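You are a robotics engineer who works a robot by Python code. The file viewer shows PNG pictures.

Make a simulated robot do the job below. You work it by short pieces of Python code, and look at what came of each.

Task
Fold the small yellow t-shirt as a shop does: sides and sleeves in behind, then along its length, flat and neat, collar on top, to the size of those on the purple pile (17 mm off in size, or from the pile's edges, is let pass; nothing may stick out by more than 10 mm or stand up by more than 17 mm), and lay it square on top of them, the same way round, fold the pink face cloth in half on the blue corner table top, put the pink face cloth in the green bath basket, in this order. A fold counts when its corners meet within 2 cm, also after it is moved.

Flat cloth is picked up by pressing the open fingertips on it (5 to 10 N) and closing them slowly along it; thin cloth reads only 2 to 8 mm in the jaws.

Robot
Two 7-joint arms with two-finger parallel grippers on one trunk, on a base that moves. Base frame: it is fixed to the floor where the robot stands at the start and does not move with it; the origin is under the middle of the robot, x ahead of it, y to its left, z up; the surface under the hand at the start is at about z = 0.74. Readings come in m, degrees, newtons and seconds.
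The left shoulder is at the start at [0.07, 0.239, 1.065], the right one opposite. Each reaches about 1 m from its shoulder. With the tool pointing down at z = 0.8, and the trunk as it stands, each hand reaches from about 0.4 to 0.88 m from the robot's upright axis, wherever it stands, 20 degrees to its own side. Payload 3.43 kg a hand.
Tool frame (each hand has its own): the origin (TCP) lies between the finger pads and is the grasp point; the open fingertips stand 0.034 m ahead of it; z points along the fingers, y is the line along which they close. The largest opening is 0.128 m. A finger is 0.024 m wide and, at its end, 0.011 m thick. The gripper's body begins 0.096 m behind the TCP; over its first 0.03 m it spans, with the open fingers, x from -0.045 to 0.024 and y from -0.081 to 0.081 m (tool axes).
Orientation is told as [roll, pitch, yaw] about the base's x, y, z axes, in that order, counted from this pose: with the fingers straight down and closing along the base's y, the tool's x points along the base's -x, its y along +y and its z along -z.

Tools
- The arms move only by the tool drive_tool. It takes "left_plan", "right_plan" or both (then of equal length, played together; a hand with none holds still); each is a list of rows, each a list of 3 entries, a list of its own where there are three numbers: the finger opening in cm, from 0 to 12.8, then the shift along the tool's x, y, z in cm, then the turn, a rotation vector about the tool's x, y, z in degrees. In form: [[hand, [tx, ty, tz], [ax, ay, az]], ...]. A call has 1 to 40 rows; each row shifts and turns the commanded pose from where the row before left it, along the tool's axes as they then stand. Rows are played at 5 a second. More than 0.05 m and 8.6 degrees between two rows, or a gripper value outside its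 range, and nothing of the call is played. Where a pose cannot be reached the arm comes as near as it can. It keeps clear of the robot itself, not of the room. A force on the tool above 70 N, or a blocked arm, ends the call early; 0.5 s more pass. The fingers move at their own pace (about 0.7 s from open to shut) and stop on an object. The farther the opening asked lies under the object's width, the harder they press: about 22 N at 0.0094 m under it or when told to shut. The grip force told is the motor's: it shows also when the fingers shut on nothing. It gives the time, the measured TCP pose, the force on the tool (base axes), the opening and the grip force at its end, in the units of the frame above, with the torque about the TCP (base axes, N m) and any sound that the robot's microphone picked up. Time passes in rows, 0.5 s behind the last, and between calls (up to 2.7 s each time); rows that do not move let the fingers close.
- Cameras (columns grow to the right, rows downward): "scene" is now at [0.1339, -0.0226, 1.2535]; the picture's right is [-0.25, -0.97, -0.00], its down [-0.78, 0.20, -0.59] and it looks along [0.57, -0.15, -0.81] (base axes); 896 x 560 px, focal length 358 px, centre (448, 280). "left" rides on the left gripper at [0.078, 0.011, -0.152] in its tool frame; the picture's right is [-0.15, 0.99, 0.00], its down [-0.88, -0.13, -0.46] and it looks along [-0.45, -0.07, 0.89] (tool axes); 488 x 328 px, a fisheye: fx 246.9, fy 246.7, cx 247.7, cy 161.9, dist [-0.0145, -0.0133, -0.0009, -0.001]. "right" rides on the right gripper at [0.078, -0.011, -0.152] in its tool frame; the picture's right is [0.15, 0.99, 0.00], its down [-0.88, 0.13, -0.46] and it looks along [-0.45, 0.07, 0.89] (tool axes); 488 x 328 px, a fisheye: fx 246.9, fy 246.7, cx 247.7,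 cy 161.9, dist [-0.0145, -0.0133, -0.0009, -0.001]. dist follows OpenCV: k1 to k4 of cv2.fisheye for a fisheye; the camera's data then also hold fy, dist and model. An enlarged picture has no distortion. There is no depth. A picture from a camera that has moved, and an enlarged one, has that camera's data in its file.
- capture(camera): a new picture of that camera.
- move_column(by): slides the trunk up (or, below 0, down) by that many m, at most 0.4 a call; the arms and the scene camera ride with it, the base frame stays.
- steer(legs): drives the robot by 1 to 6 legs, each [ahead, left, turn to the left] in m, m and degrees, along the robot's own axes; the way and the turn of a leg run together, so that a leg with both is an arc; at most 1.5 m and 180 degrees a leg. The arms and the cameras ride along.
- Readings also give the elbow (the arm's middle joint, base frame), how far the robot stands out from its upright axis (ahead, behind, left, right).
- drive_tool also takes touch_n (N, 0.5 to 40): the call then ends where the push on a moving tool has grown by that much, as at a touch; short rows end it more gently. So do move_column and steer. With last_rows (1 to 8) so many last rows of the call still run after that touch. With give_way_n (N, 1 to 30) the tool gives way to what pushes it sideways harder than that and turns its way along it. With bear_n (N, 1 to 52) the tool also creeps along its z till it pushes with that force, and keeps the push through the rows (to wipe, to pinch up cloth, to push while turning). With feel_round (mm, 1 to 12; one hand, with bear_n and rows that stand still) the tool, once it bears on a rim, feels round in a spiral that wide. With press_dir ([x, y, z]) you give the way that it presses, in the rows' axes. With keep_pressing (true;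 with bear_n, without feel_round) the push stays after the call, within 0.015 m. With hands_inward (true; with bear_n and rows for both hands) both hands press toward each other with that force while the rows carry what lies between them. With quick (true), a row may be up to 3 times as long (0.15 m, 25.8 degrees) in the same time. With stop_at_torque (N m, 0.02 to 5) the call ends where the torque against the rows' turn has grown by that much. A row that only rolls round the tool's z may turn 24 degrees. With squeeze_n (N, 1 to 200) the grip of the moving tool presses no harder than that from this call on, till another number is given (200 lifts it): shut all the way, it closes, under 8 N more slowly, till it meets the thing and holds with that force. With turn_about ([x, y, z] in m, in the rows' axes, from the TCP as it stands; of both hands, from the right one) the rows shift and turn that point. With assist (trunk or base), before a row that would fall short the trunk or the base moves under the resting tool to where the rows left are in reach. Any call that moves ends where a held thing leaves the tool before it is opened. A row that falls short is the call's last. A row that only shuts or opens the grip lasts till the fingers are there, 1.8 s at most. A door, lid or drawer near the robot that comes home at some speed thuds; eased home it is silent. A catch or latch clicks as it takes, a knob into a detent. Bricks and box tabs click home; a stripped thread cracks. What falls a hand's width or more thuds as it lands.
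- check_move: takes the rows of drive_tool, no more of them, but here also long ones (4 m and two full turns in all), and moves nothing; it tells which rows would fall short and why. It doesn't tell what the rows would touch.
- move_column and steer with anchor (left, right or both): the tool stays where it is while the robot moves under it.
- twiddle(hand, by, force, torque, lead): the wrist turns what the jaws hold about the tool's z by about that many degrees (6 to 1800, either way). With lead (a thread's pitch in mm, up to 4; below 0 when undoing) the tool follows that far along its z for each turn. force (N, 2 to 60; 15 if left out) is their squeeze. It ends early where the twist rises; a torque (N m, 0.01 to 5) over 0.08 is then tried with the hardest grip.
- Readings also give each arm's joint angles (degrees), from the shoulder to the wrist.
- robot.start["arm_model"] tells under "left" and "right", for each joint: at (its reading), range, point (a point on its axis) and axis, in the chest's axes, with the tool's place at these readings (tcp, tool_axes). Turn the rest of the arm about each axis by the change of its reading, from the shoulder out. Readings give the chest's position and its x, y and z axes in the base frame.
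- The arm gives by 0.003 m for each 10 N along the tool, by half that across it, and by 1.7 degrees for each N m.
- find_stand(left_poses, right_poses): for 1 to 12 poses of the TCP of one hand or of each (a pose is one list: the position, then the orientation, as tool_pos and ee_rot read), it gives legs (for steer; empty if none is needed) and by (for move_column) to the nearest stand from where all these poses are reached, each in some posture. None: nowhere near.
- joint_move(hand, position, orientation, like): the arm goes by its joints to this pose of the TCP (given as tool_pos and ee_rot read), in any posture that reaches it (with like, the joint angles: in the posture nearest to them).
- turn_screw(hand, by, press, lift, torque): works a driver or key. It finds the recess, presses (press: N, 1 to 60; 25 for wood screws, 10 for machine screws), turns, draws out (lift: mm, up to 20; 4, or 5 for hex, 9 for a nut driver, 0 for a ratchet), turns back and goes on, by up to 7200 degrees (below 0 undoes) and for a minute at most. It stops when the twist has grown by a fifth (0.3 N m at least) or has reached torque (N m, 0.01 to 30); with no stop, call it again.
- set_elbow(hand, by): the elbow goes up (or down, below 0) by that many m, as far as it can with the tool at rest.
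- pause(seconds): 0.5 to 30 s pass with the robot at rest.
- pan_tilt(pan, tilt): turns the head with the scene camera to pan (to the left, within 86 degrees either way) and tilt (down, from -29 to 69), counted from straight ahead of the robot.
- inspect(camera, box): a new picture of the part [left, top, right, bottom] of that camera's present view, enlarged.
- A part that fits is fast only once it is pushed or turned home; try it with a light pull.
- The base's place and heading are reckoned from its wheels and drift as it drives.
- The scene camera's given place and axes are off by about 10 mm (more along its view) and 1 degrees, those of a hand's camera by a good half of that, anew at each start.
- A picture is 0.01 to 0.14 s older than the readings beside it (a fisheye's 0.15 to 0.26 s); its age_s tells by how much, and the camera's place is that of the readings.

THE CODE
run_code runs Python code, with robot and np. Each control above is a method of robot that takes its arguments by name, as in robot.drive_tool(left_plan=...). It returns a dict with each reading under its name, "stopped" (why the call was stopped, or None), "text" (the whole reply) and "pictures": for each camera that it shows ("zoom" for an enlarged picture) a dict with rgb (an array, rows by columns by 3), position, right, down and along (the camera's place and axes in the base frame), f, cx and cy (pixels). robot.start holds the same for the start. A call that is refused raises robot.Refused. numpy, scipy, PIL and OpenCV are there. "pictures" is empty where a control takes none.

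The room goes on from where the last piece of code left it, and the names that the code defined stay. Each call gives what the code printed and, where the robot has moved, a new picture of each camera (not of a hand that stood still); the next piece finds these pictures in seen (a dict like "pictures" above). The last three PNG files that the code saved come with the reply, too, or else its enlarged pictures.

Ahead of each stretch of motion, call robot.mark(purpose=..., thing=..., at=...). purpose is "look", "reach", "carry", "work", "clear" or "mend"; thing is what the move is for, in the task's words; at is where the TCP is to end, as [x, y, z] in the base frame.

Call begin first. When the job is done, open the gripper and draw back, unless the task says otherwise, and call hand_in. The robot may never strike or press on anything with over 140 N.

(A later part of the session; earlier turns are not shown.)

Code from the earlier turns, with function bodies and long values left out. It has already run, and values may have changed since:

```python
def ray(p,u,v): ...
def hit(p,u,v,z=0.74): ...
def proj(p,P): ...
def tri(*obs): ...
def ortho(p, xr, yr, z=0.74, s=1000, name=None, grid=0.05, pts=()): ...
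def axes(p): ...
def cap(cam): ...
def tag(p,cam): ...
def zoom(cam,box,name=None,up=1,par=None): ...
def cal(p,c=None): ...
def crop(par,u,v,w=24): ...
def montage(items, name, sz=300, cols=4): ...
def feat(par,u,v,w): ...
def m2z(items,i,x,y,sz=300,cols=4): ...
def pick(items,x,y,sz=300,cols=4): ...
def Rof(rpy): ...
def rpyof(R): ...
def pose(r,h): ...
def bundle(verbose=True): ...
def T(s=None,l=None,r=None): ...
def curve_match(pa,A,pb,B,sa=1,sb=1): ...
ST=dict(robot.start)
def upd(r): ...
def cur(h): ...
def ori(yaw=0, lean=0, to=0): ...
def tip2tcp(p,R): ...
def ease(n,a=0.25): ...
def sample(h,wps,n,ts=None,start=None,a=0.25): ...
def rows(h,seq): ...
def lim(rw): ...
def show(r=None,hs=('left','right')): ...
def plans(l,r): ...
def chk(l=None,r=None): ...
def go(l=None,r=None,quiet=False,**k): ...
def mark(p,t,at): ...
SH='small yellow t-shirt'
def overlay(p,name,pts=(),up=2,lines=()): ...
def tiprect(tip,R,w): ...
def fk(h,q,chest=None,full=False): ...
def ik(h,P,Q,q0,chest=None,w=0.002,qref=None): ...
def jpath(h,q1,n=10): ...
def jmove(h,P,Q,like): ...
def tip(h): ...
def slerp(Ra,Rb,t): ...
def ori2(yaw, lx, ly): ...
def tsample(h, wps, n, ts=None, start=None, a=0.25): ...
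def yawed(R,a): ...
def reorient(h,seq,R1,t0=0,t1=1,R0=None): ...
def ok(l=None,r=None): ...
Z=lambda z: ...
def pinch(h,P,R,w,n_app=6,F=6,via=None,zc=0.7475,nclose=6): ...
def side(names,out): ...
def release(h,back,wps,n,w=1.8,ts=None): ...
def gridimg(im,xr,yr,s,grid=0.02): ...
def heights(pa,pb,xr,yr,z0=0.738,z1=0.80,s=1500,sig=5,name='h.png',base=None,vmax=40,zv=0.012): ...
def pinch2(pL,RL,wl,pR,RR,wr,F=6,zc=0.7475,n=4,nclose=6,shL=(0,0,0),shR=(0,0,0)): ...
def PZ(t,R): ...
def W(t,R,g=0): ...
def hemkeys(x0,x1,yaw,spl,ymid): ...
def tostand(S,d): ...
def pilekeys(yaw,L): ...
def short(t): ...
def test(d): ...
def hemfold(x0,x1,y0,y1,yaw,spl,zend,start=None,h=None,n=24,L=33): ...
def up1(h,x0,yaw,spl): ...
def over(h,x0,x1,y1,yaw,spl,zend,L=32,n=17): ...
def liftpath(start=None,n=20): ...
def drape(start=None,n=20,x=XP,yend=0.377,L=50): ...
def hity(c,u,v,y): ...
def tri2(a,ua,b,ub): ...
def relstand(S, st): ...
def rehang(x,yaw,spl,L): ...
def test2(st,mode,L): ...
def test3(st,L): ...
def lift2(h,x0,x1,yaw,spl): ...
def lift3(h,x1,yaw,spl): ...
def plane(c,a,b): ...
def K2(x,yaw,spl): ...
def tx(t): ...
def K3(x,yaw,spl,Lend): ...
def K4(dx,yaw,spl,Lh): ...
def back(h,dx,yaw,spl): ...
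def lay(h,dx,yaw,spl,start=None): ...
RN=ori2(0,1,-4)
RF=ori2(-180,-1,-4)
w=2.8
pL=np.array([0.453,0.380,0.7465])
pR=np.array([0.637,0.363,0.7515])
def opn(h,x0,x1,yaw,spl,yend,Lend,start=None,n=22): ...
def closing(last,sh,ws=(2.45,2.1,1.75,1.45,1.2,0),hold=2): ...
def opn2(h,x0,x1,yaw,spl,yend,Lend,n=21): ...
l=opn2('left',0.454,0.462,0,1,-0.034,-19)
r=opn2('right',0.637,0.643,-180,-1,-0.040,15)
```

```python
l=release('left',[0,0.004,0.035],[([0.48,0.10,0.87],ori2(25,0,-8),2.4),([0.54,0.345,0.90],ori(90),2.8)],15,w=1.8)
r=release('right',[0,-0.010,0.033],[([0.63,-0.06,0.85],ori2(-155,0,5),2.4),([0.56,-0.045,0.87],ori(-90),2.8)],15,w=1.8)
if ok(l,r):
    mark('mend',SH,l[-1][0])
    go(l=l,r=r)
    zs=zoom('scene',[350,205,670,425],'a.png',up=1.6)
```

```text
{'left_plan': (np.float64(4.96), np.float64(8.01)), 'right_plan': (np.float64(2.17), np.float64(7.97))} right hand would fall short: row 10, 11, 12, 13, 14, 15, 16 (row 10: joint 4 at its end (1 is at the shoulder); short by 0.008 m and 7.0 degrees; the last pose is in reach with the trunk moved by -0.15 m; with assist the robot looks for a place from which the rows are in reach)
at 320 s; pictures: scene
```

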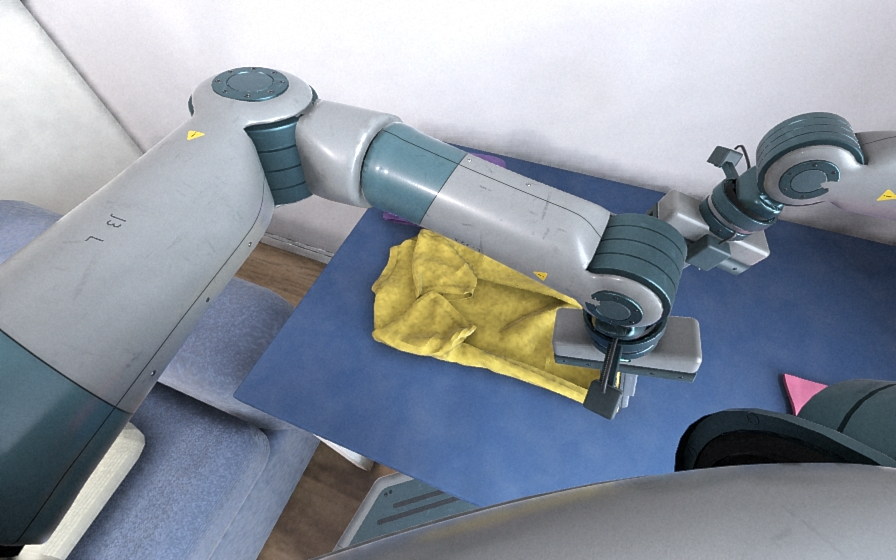

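```python
l=release('left',[0,0.004,0.035],[([0.48,0.10,0.87],ori2(25,0,-8),2.4),([0.54,0.345,0.90],ori(90),2.8)],17,w=1.8)
r=release('right',[0,-0.010,0.033],[([0.66,-0.06,0.85],ori2(-155,0,5),2.4),([0.67,-0.06,0.88],ori(-100),2.8)],17,w=1.8)
if ok(l,r):
    mark('mend',SH,l[-1][0])
    go(l=l,r=r)
    zs=zoom('scene',[350,205,670,425],'a.png',up=1.6)
    ortho(cal(zs),(0.39,0.70),(-0.09,0.42),0.752,2600,'b.png',0.02)
```

```text
{'left_plan': (np.float64(4.57), np.float64(7.07)), 'right_plan': (np.float64(1.87), np.float64(6.32))} every row is in reach
left [0.5398, 0.3455, 0.9329] [-0.1, 0.3, 89.7] w 0.027 g 0.1 F [-0.4, -1.0, 0.0] q [105.6, 17.9, -91.5, 112.7, -75.2, 87.0, -28.3]
right [0.6709, -0.0603, 0.9136] [-0.2, 0.1, -99.7] w 0.0267 g 0.1 F [-0.4, 0.4, -0.3] q [120.4, 82.8, -105.9, 135.6, -77.2, 97.1, 5.1]
t 324.6 chest [0.135, 0.0893, 1.0662]
at 325 s; pictures: scene, right, left, a.png, b.png
```

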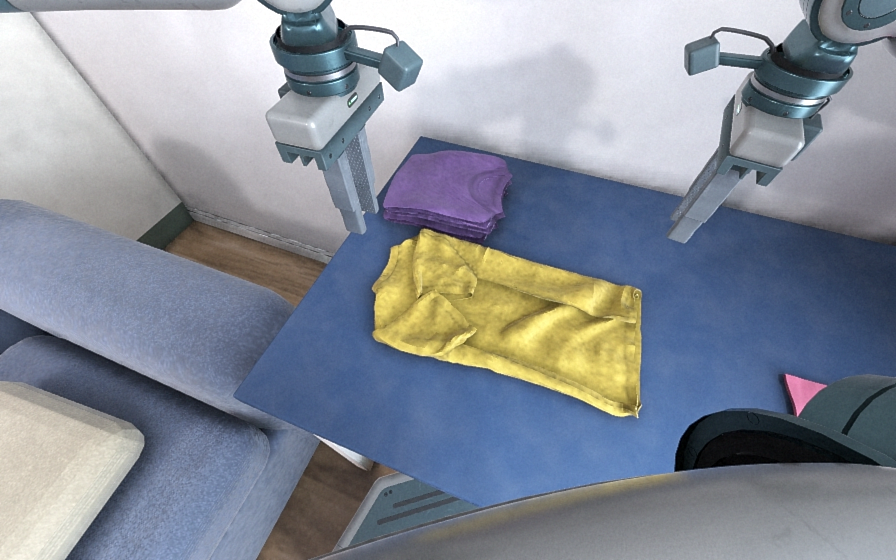

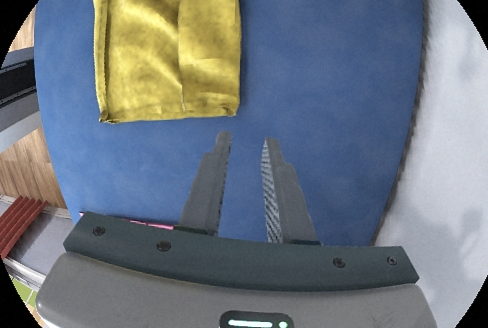

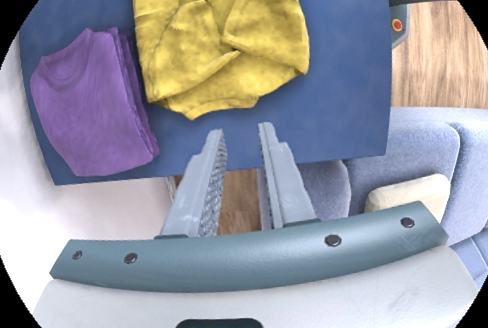

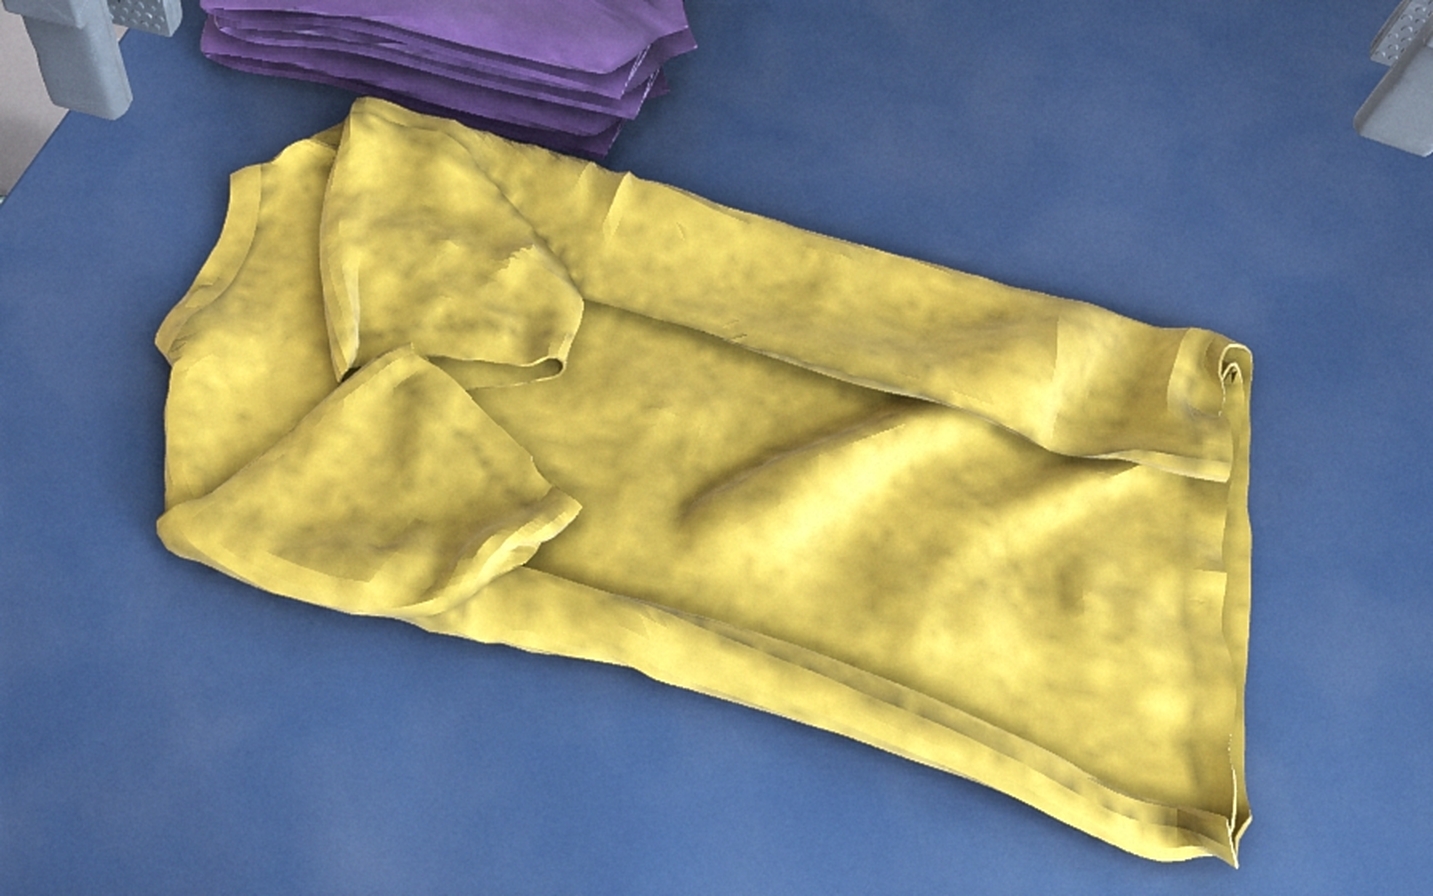

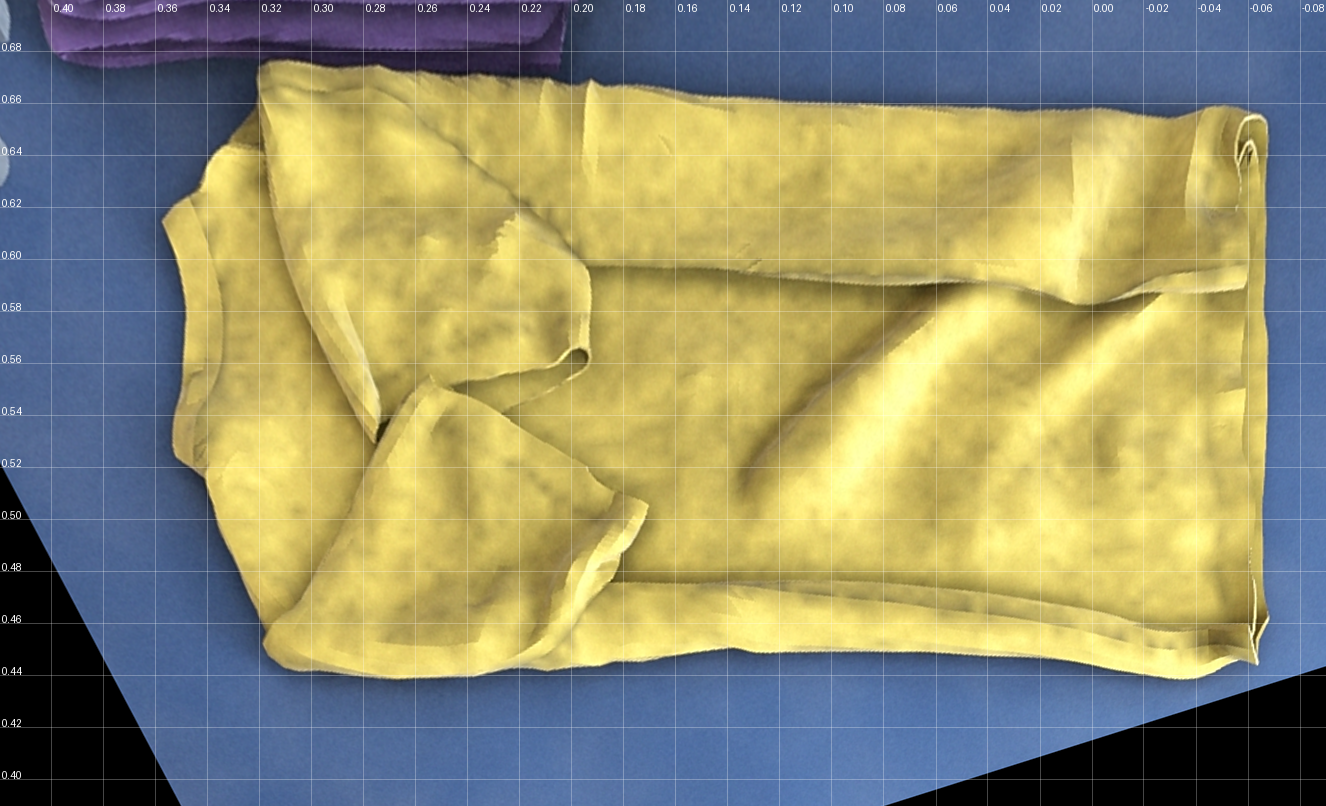

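```python
zl=zoom('left',[130,0,320,130],'a.png',up=2);zr=zoom('right',[85,0,255,135],'b.png',up=2)
Ls=[W([0.52,0.30,0.85],ori(30)),W([0.50,0.28,0.80],ori(-20)),W([0.50,0.28,0.747],ori(-20)),W([0.55,0.28,0.80],ori(-20)),W([0.60,0.28,0.76],ori(-20)),W([0.60,0.30,0.85],ori(0))]
Rs=[W([0.55,-0.04,0.85],ori(-90)),W([0.452,-0.035,0.80],ori(-90)),W([0.452,-0.035,0.747],ori(-90)),W([0.49,-0.035,0.80],ori(-90)),W([0.54,-0.035,0.755],ori2(-90,-30,0)),W([0.57,-0.035,0.82],ori2(-90,-30,0))]
for st in [(0.02,0.10,6),(0.04,0.10,10),(0.0,0.10,12),(0.03,0.12,8)]:
    print(st,tx(robot.check_move(**plans(relstand(Ls,st),relstand(Rs,st)))['text']))
```

```text
(0.02, 0.1, 6) every row is in reach
(0.04, 0.1, 10) every row is in reach
(0.0, 0.1, 12) every row is in reach
(0.03, 0.12, 8) every row is in reach
at 325 s; pictures: scene, a.png, b.png
```

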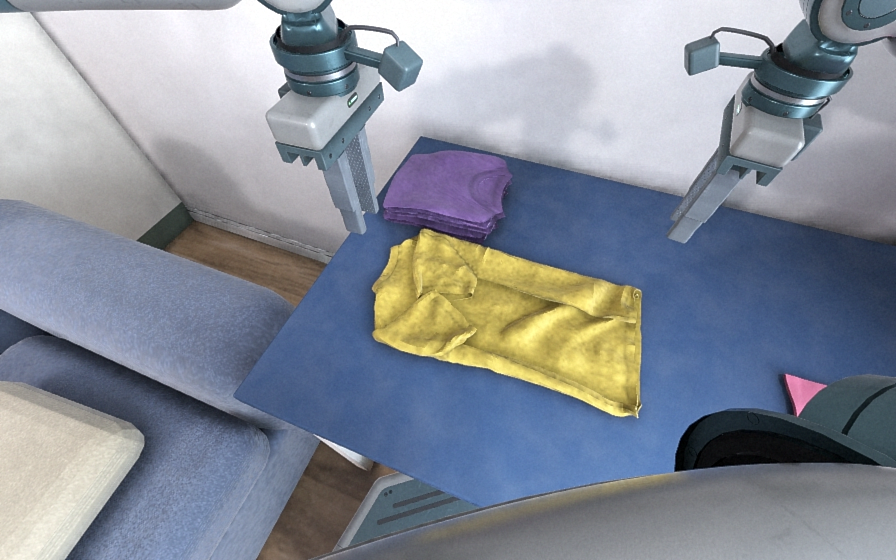

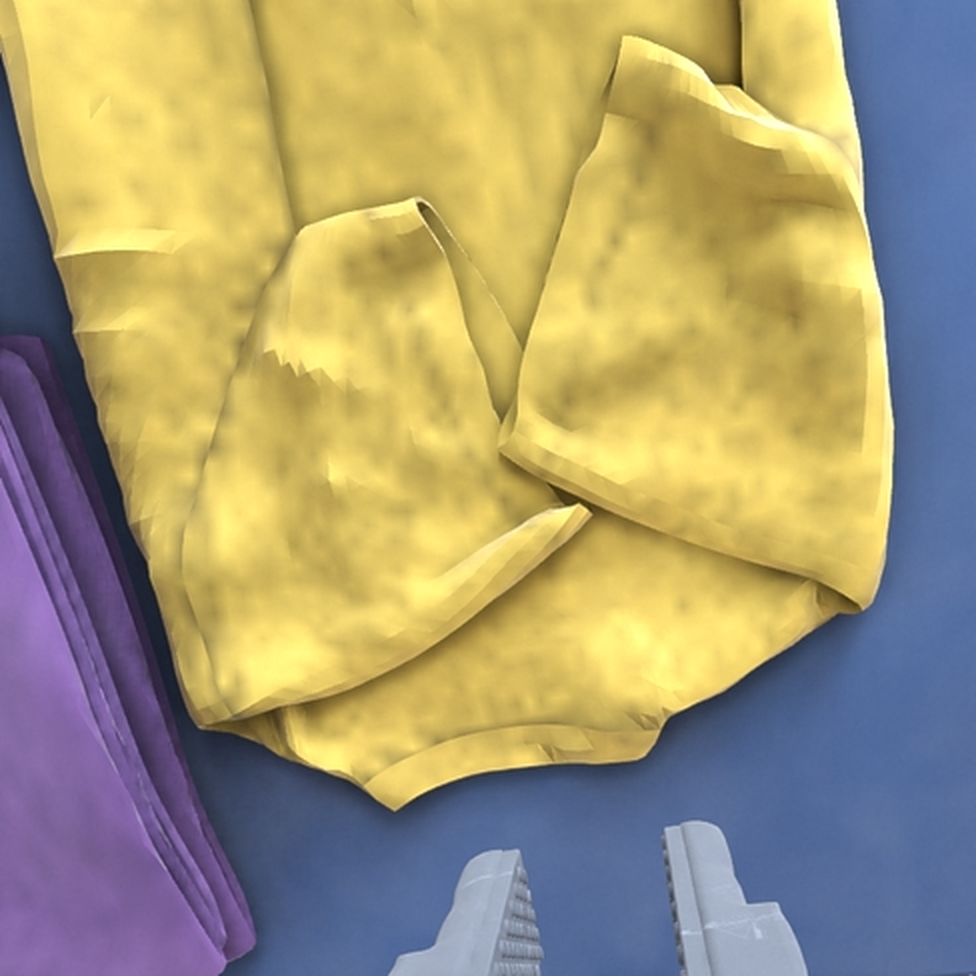

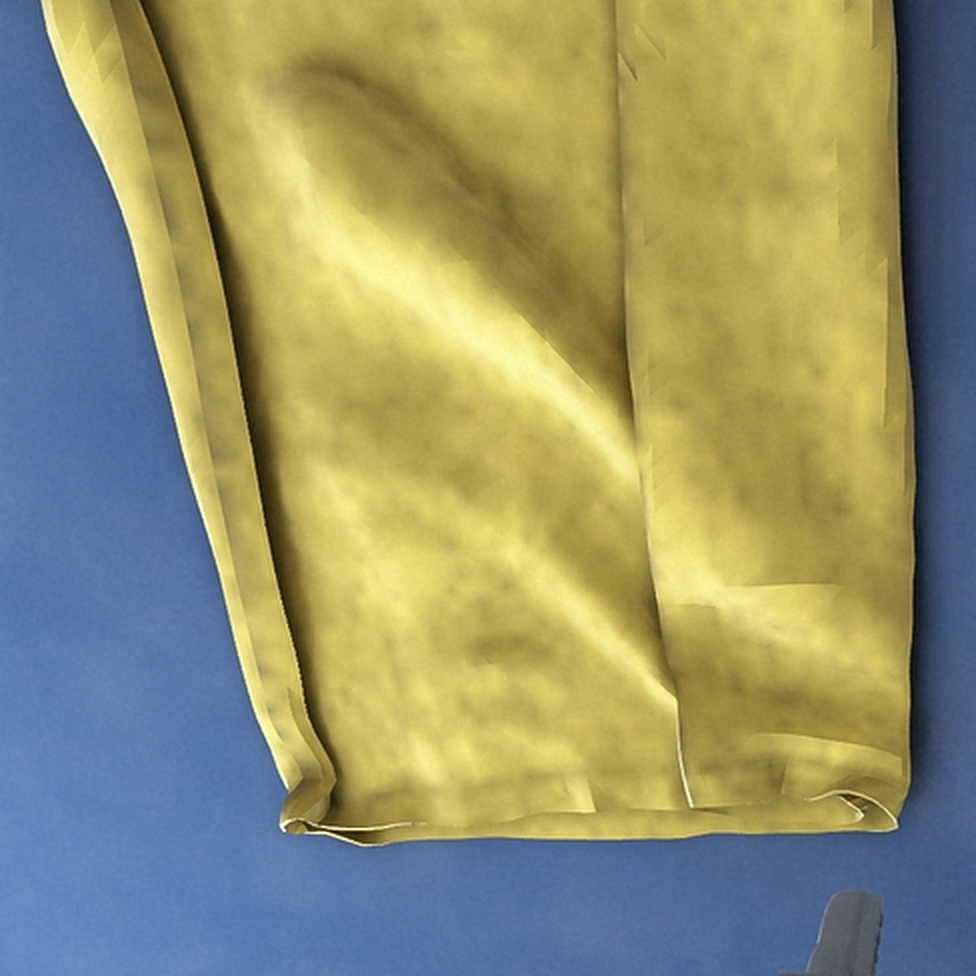

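```python
mark('mend',SH,[0.50,0.28,0.84])
pl_b=cap('left')
o=upd(robot.steer(legs=[[-0.082,0.0435,-22.4]],anchor='both'));show();print(o['stopped'],o['robot x, y, heading'])
RS=ori(-20);RH=ori(-90)
l=tsample('left',[([0.50,0.283,0.805],RS,2.8)],18);r=tsample('right',[([0.452,-0.033,0.805],RH,3.2)],18)
if ok(l,r):
    go(l=l,r=r)
    zl=zoom('left',[160,60,330,215]);zr=zoom('right',[165,40,335,195])
    ortho(cal(zl),(0.42,0.58),(0.19,0.35),0.752,5000,'a.png',0.01);ortho(cal(zr),(0.41,0.51),(-0.08,0.04),0.752,6000,'b.png',0.01)
    zs=zoom('scene',[230,230,640,440],'c.png',up=1.5)
```

```text
left [0.54, 0.3445, 0.9329] [0.1, 0.2, 89.9] w 0.027 g 0.0 F [-0.6, -0.6, 0.1] q [106.2, 37.7, -94.6, 113.6, -76.2, 89.5, -24.5]
right [0.6698, -0.0618, 0.9135] [0.1, 0.1, -99.9] w 0.0267 g 0.0 F [-0.5, 0.4, 0.0] q [111.5, 45.7, -107.5, 104.2, -76.3, 84.5, -14.8]
t 328.3 chest [0.0436, 0.0995, 1.0667]
None [0.0396, 0.1006, 9.9]
{'left_plan': (np.float64(0.81), np.float64(7.45)), 'right_plan': (np.float64(1.57), np.float64(0.67))} every row is in reach
left [0.5005, 0.2832, 0.8389] [0.1, 0.2, -20.1] w 0.027 g 0.2 F [-0.4, -0.4, 0.2] q [94.4, 32.0, -93.7, 122.1, -87.7, 87.0, -119.9]
right [0.4519, -0.0326, 0.8396] [0.2, -0.1, -90.2] w 0.0328 g 0.1 F [0.0, -0.1, -0.4] q [107.8, 46.4, -109.2, 143.8, -88.0, 76.8, 15.1]
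t 332.4 chest [0.0432, 0.0995, 1.0668]
at 332 s; pictures: scene, right, left, a.png, b.png, c.png
```

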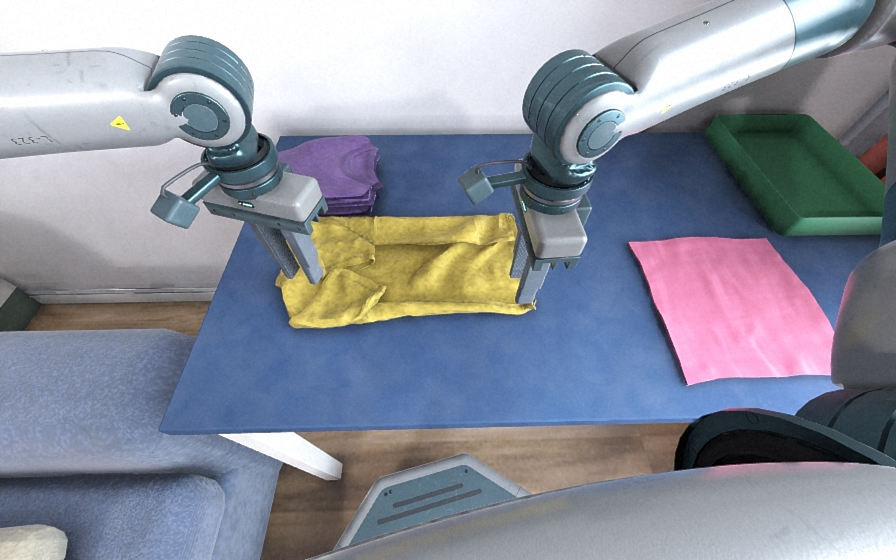

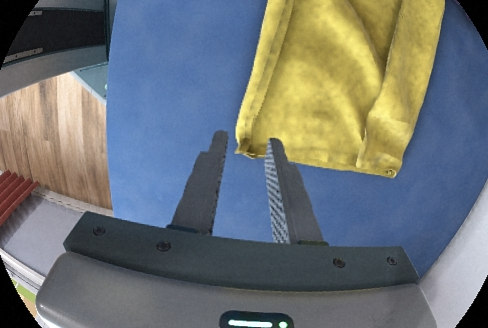

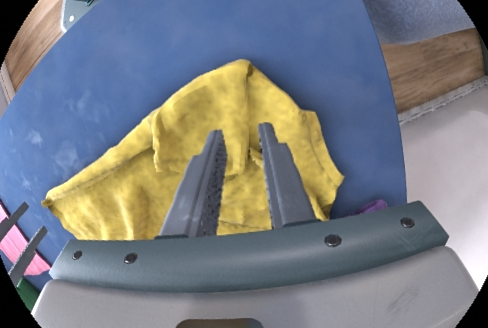

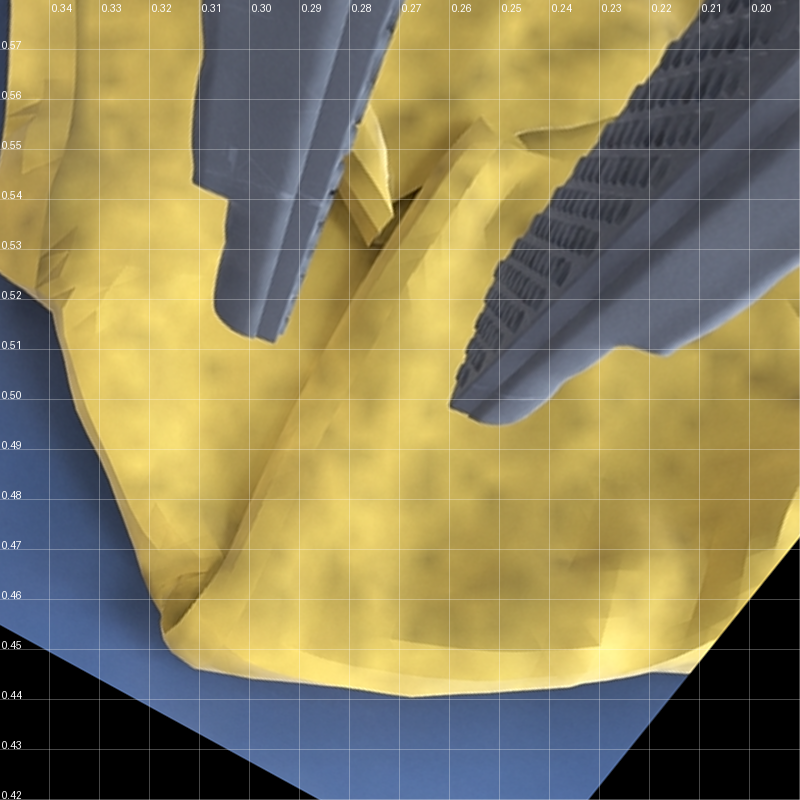

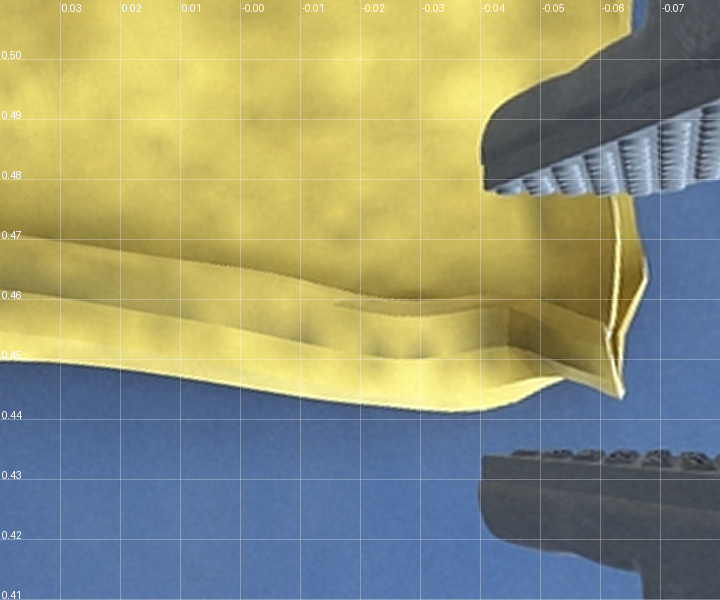

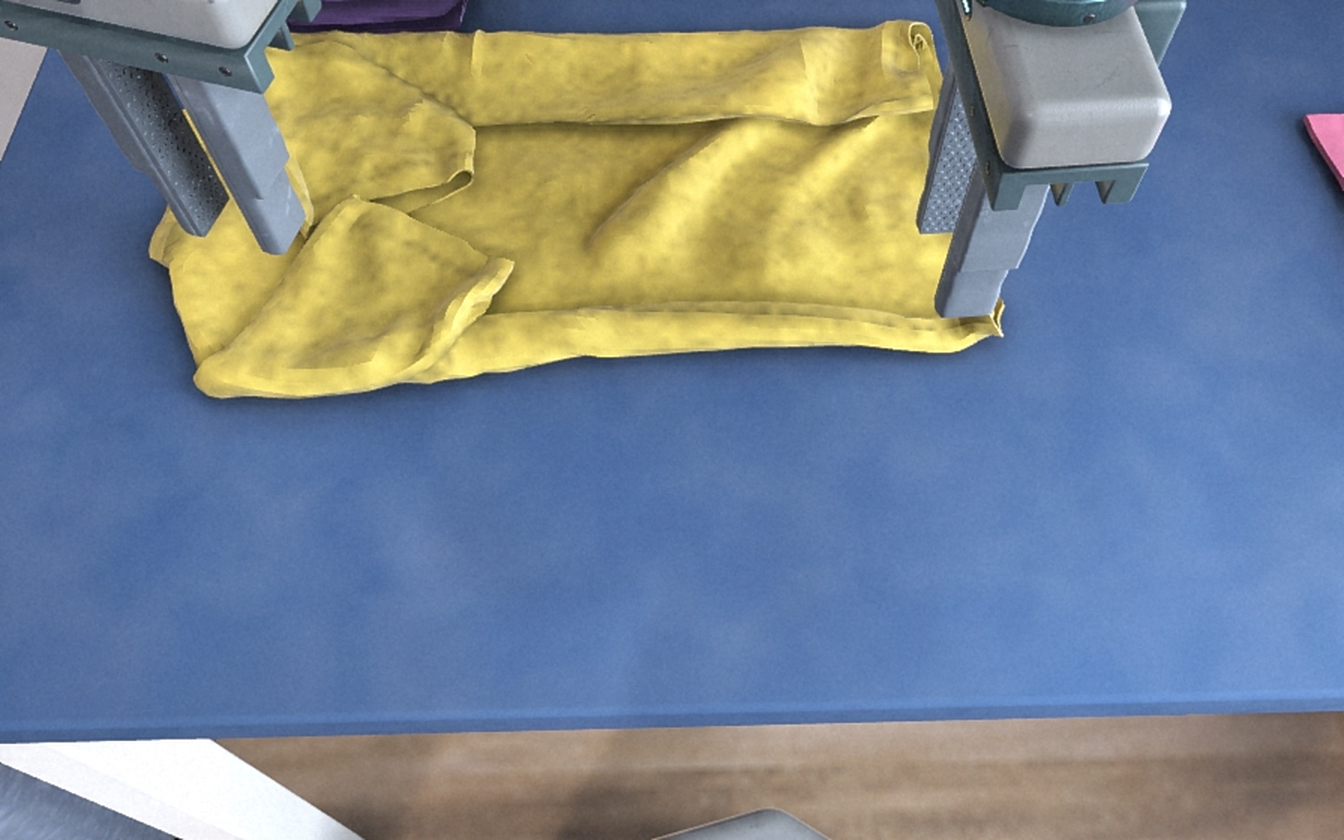

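```python
RS=ori(-26);RH=ori(-90)
pL=np.array([0.4975,0.281,0.7478]);pR=np.array([0.451,-0.024,0.7488])
l=tsample('left',[(pL+Z(0.02),RS,2.8),(pL,RS,2.8)],6);r=tsample('right',[(pR+Z(0.02),RH,3.0),(pR,RH,3.0)],6)
nS=np.array([np.cos(np.radians(64)),np.sin(np.radians(64)),0])
l=l+closing(l[-1],-0.005*nS);r=r+closing(r[-1],[0.005,0,0],ws=(2.6,2.2,1.8,1.5,1.2,0))
if ok(l,r):
    mark('mend',SH,l[-1][0])
    go(l=l,r=r)
    if min(ST['left_gripper_width'],ST['right_gripper_width'])>0.0012:
        l=tsample('left',[(tip('left')+[0.022,0,0.035],RS,0)],4);r=tsample('right',[(tip('right')+[0.016,0,0.03],RH,0)],4)
        go(l=l,r=r)
    zoom('left',[150,40,340,215],'a.png',up=1.4);zoom('right',[155,30,345,205],'b.png',up=1.4);zoom('scene',[250,190,580,350],'c.png',up=1.5)
```

```text
{'left_plan': (np.float64(1.16), np.float64(1.85)), 'right_plan': (np.float64(1.17), np.float64(0.09))} every row is in reach
left [0.4952, 0.2759, 0.7817] [-0.2, -0.3, -25.9] w 0.0027 g 1.8 F [-0.5, -0.2, 1.0] q [90.0, 31.1, -97.6, 122.7, -94.5, 83.3, -123.8]
right [0.4556, -0.0245, 0.7826] [-0.4, -0.1, -89.7] w 0.003 g 3.2 F [-1.3, 0.4, -0.2] q [101.1, 44.3, -112.9, 141.9, -96.8, 74.6, 16.4]
t 351.5 chest [0.0432, 0.0995, 1.0635]
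left [0.5172, 0.2752, 0.8168] [0.3, 0.0, -26.0] w 0.0022 g 22.5 F [-0.8, -0.5, -0.5] q [92.9, 30.1, -95.4, 119.0, -90.1, 85.5, -127.0]
right [0.4713, -0.0252, 0.813] [0.0, -0.2, -90.2] w 0.003 g 2.7 F [-0.7, 0.1, -0.2] q [105.0, 45.2, -111.3, 140.1, -91.4, 75.4, 13.1]
t 352.8 chest [0.0433, 0.0995, 1.0651]
at 353 s; pictures: scene, right, left, a.png, b.png, c.png
```

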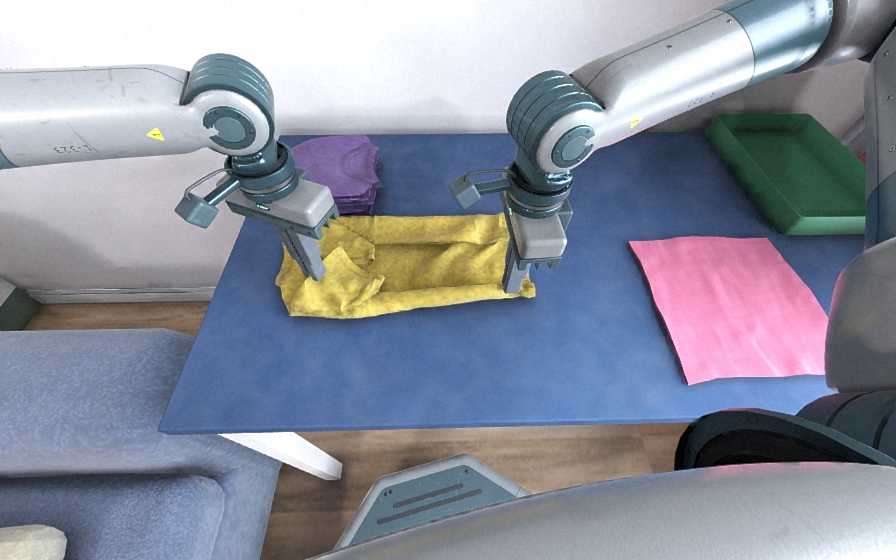

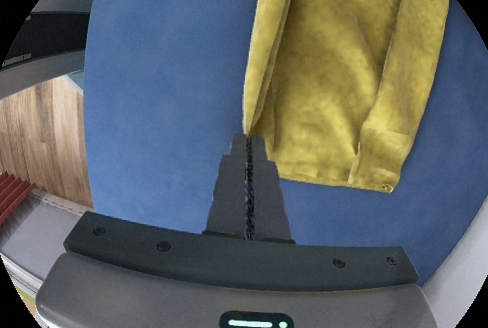

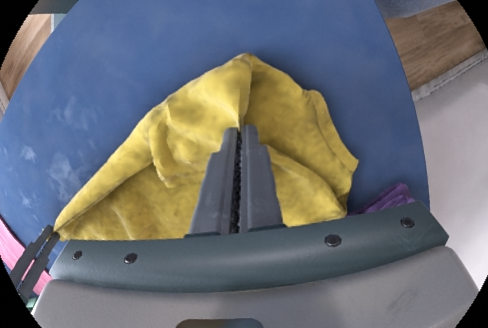

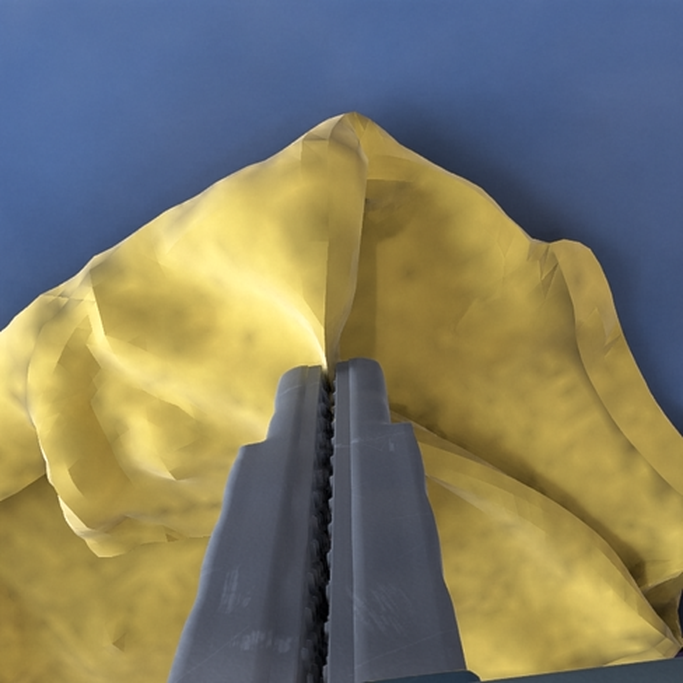

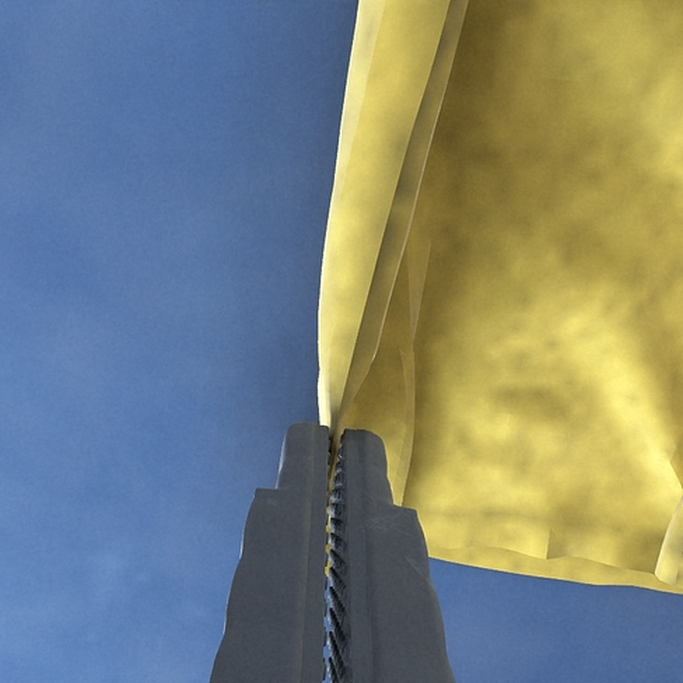

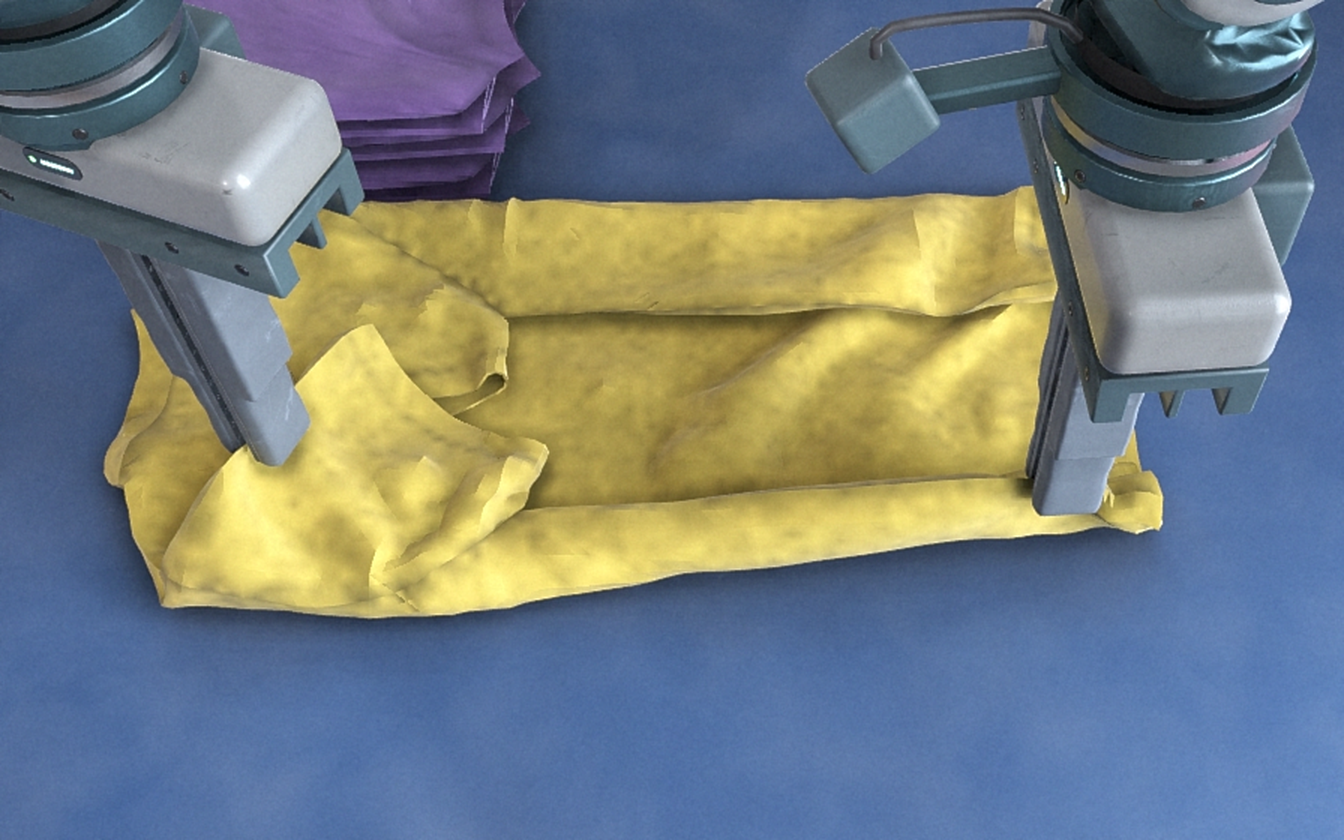

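```python
l=tsample('left',[([0.553,0.277,0.797],RS,0),([0.582,0.279,0.783],RS,0),([0.591,0.280,0.767],RS,0)],10)
r=tsample('right',[([0.494,-0.026,0.792],ori2(-90,-10,0),0),([0.518,-0.028,0.777],ori2(-90,-26,0),0),([0.528,-0.029,0.759],ori2(-90,-35,0),0)],10)
if ok(l,r):
    mark('mend',SH,l[-1][0])
    go(l=l,r=r)
    zs=zoom('scene',[250,190,580,350],'a.png',up=1.5)
    ortho(cal(zs),(0.42,0.70),(-0.09,0.40),0.749,2600,'b.png',0.02)
    zl=zoom('left',[100,10,340,200],'c.png',up=1.6)
```

```text
{'left_plan': (np.float64(1.15), np.float64(0.08)), 'right_plan': (np.float64(1.23), np.float64(4.27))} every row is in reach
left [0.5908, 0.2801, 0.8006] [-0.3, -0.1, -25.9] w 0.0022 g 21.8 F [-0.9, -0.8, 0.5] q [90.7, 27.2, -95.3, 104.7, -90.7, 84.7, -138.3]
right [0.547, -0.0293, 0.7865] [-34.7, 0.2, -90.1] w 0.0027 g 2.1 F [-0.7, 2.2, -1.6] q [94.5, 40.8, -109.7, 100.7, -57.7, 86.9, -26.7]
t 355.6 chest [0.0439, 0.0995, 1.0665]
at 356 s; pictures: scene, right, left, a.png, b.png, c.png
```

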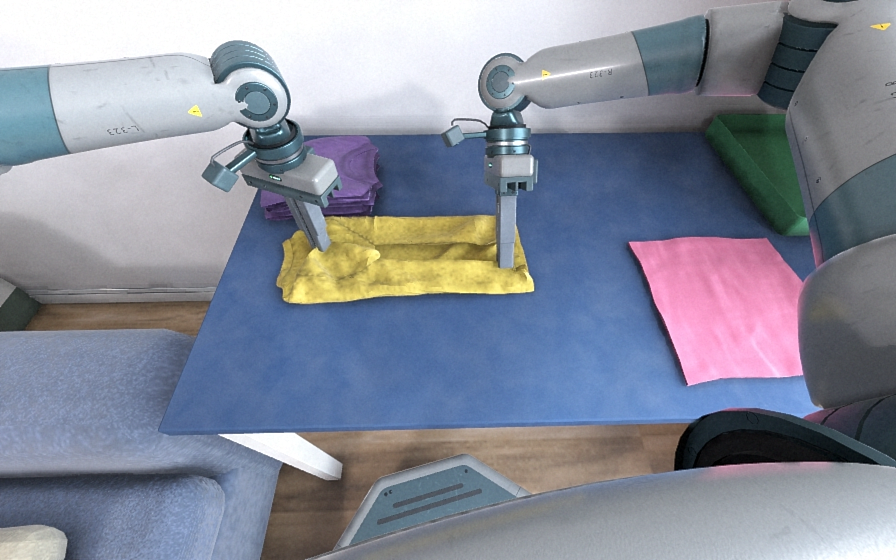

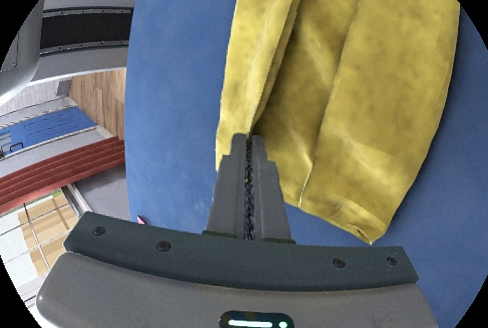

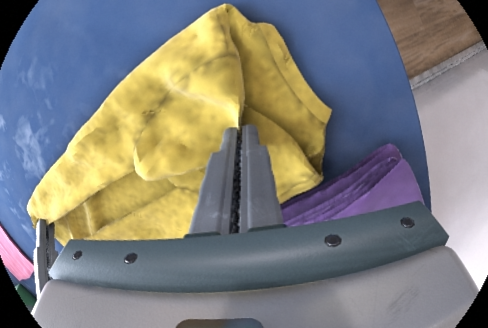

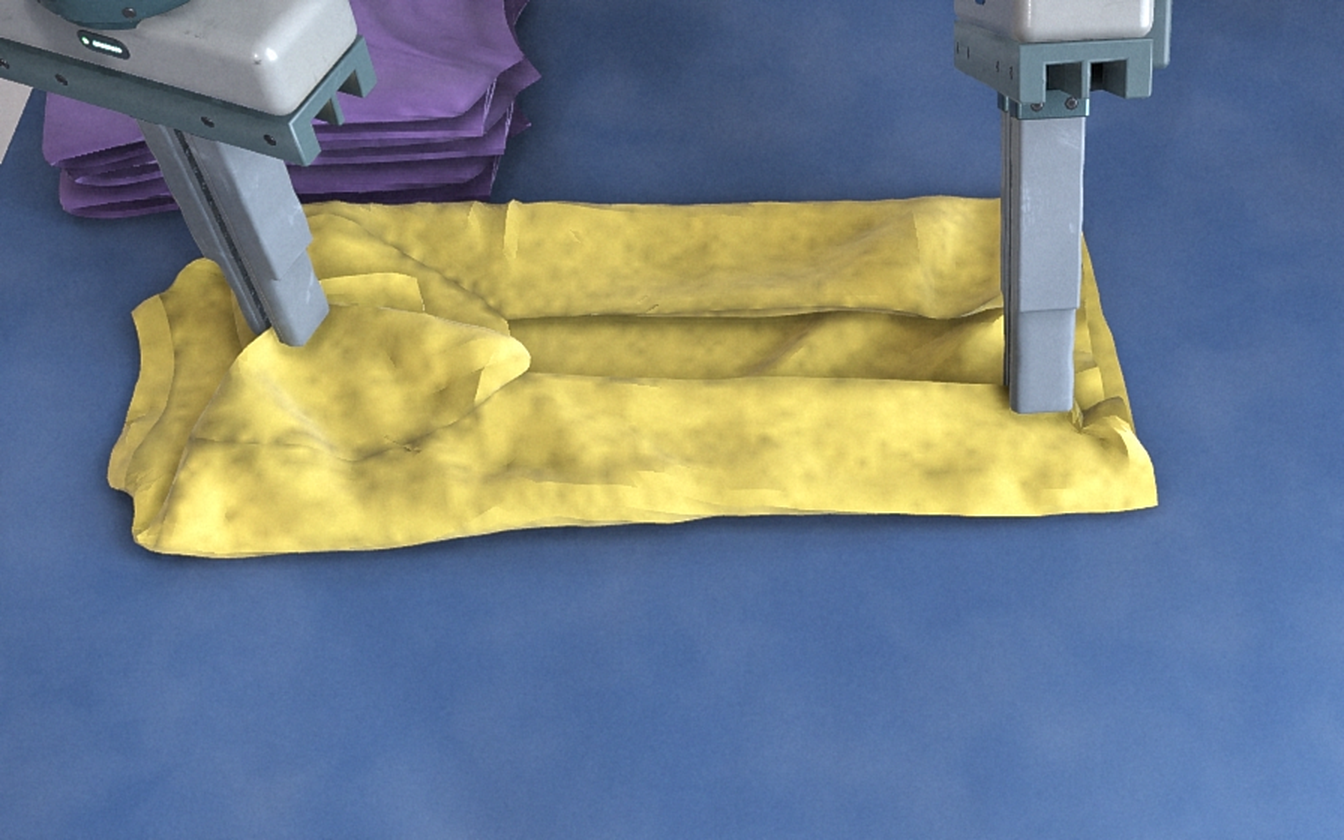

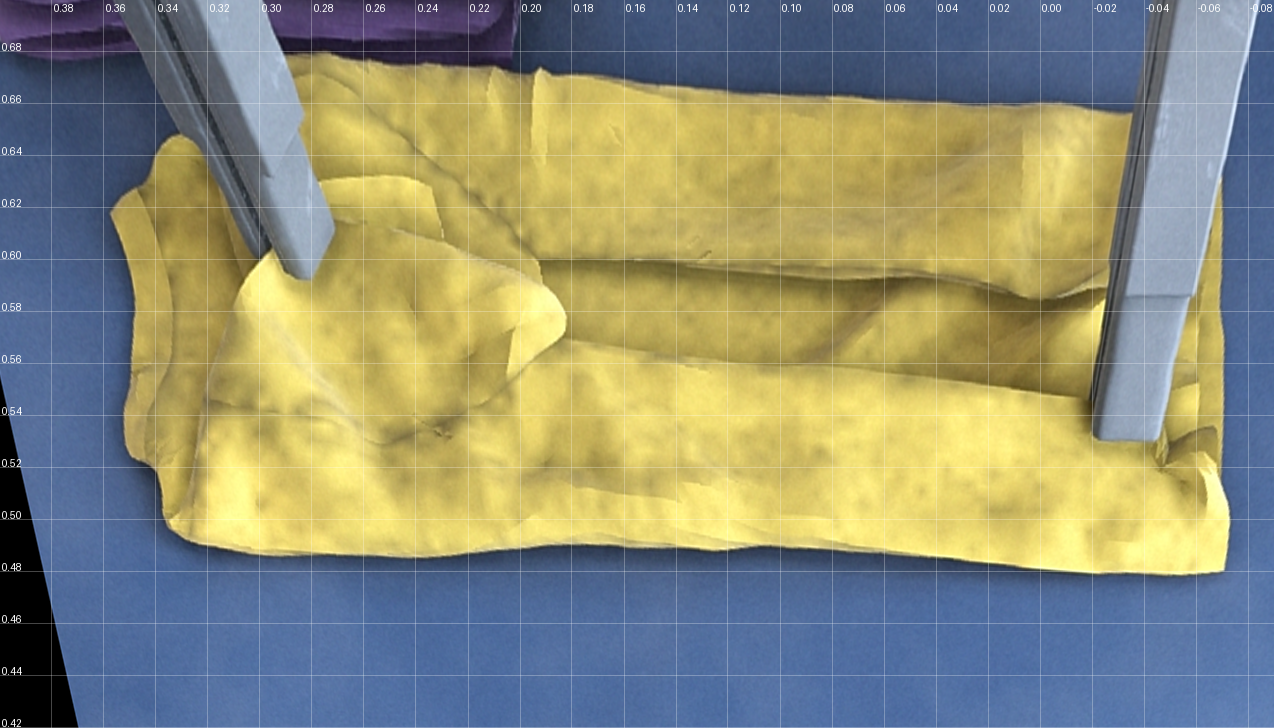

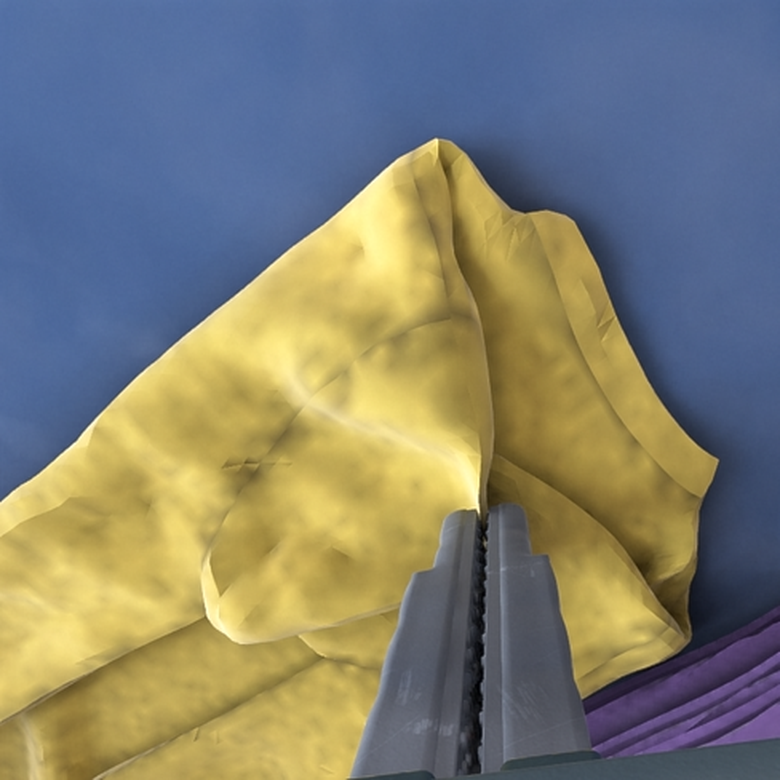

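```python
l=release('left',[0,0.002,0.03],[([0.585,0.25,0.84],ori(0),6.0)],14,w=1.6,ts=[0.3,1])
r=release('right',[0.019,0,0.027],[([0.54,-0.025,0.83],ori2(-115,-15,0),3),([0.494,-0.008,0.81],ori(-180),6.0)],14,w=1.6,ts=[0.15,0.42,1])
if ok(l,r):
    mark('mend',SH,r[-1][0])
    go(l=l,r=r)
    zs=zoom('scene',[250,190,580,350],'a.png',up=1.5);zl=zoom('left',[130,20,380,220])
    zs1=zoom('scene',[265,195,410,320])
    heights(cal(zs1),cal(zl),(0.47,0.69),(0.15,0.38),name='b.png',s=1400)
    ortho(cal(zs),(0.42,0.70),(-0.09,0.40),0.749,2600,'c.png',0.02)
```

```text
{'left_plan': (np.float64(0.82), np.float64(3.23)), 'right_plan': (np.float64(2.02), np.float64(10.24))} every row is in reach
at 356 s; pictures: scene
```

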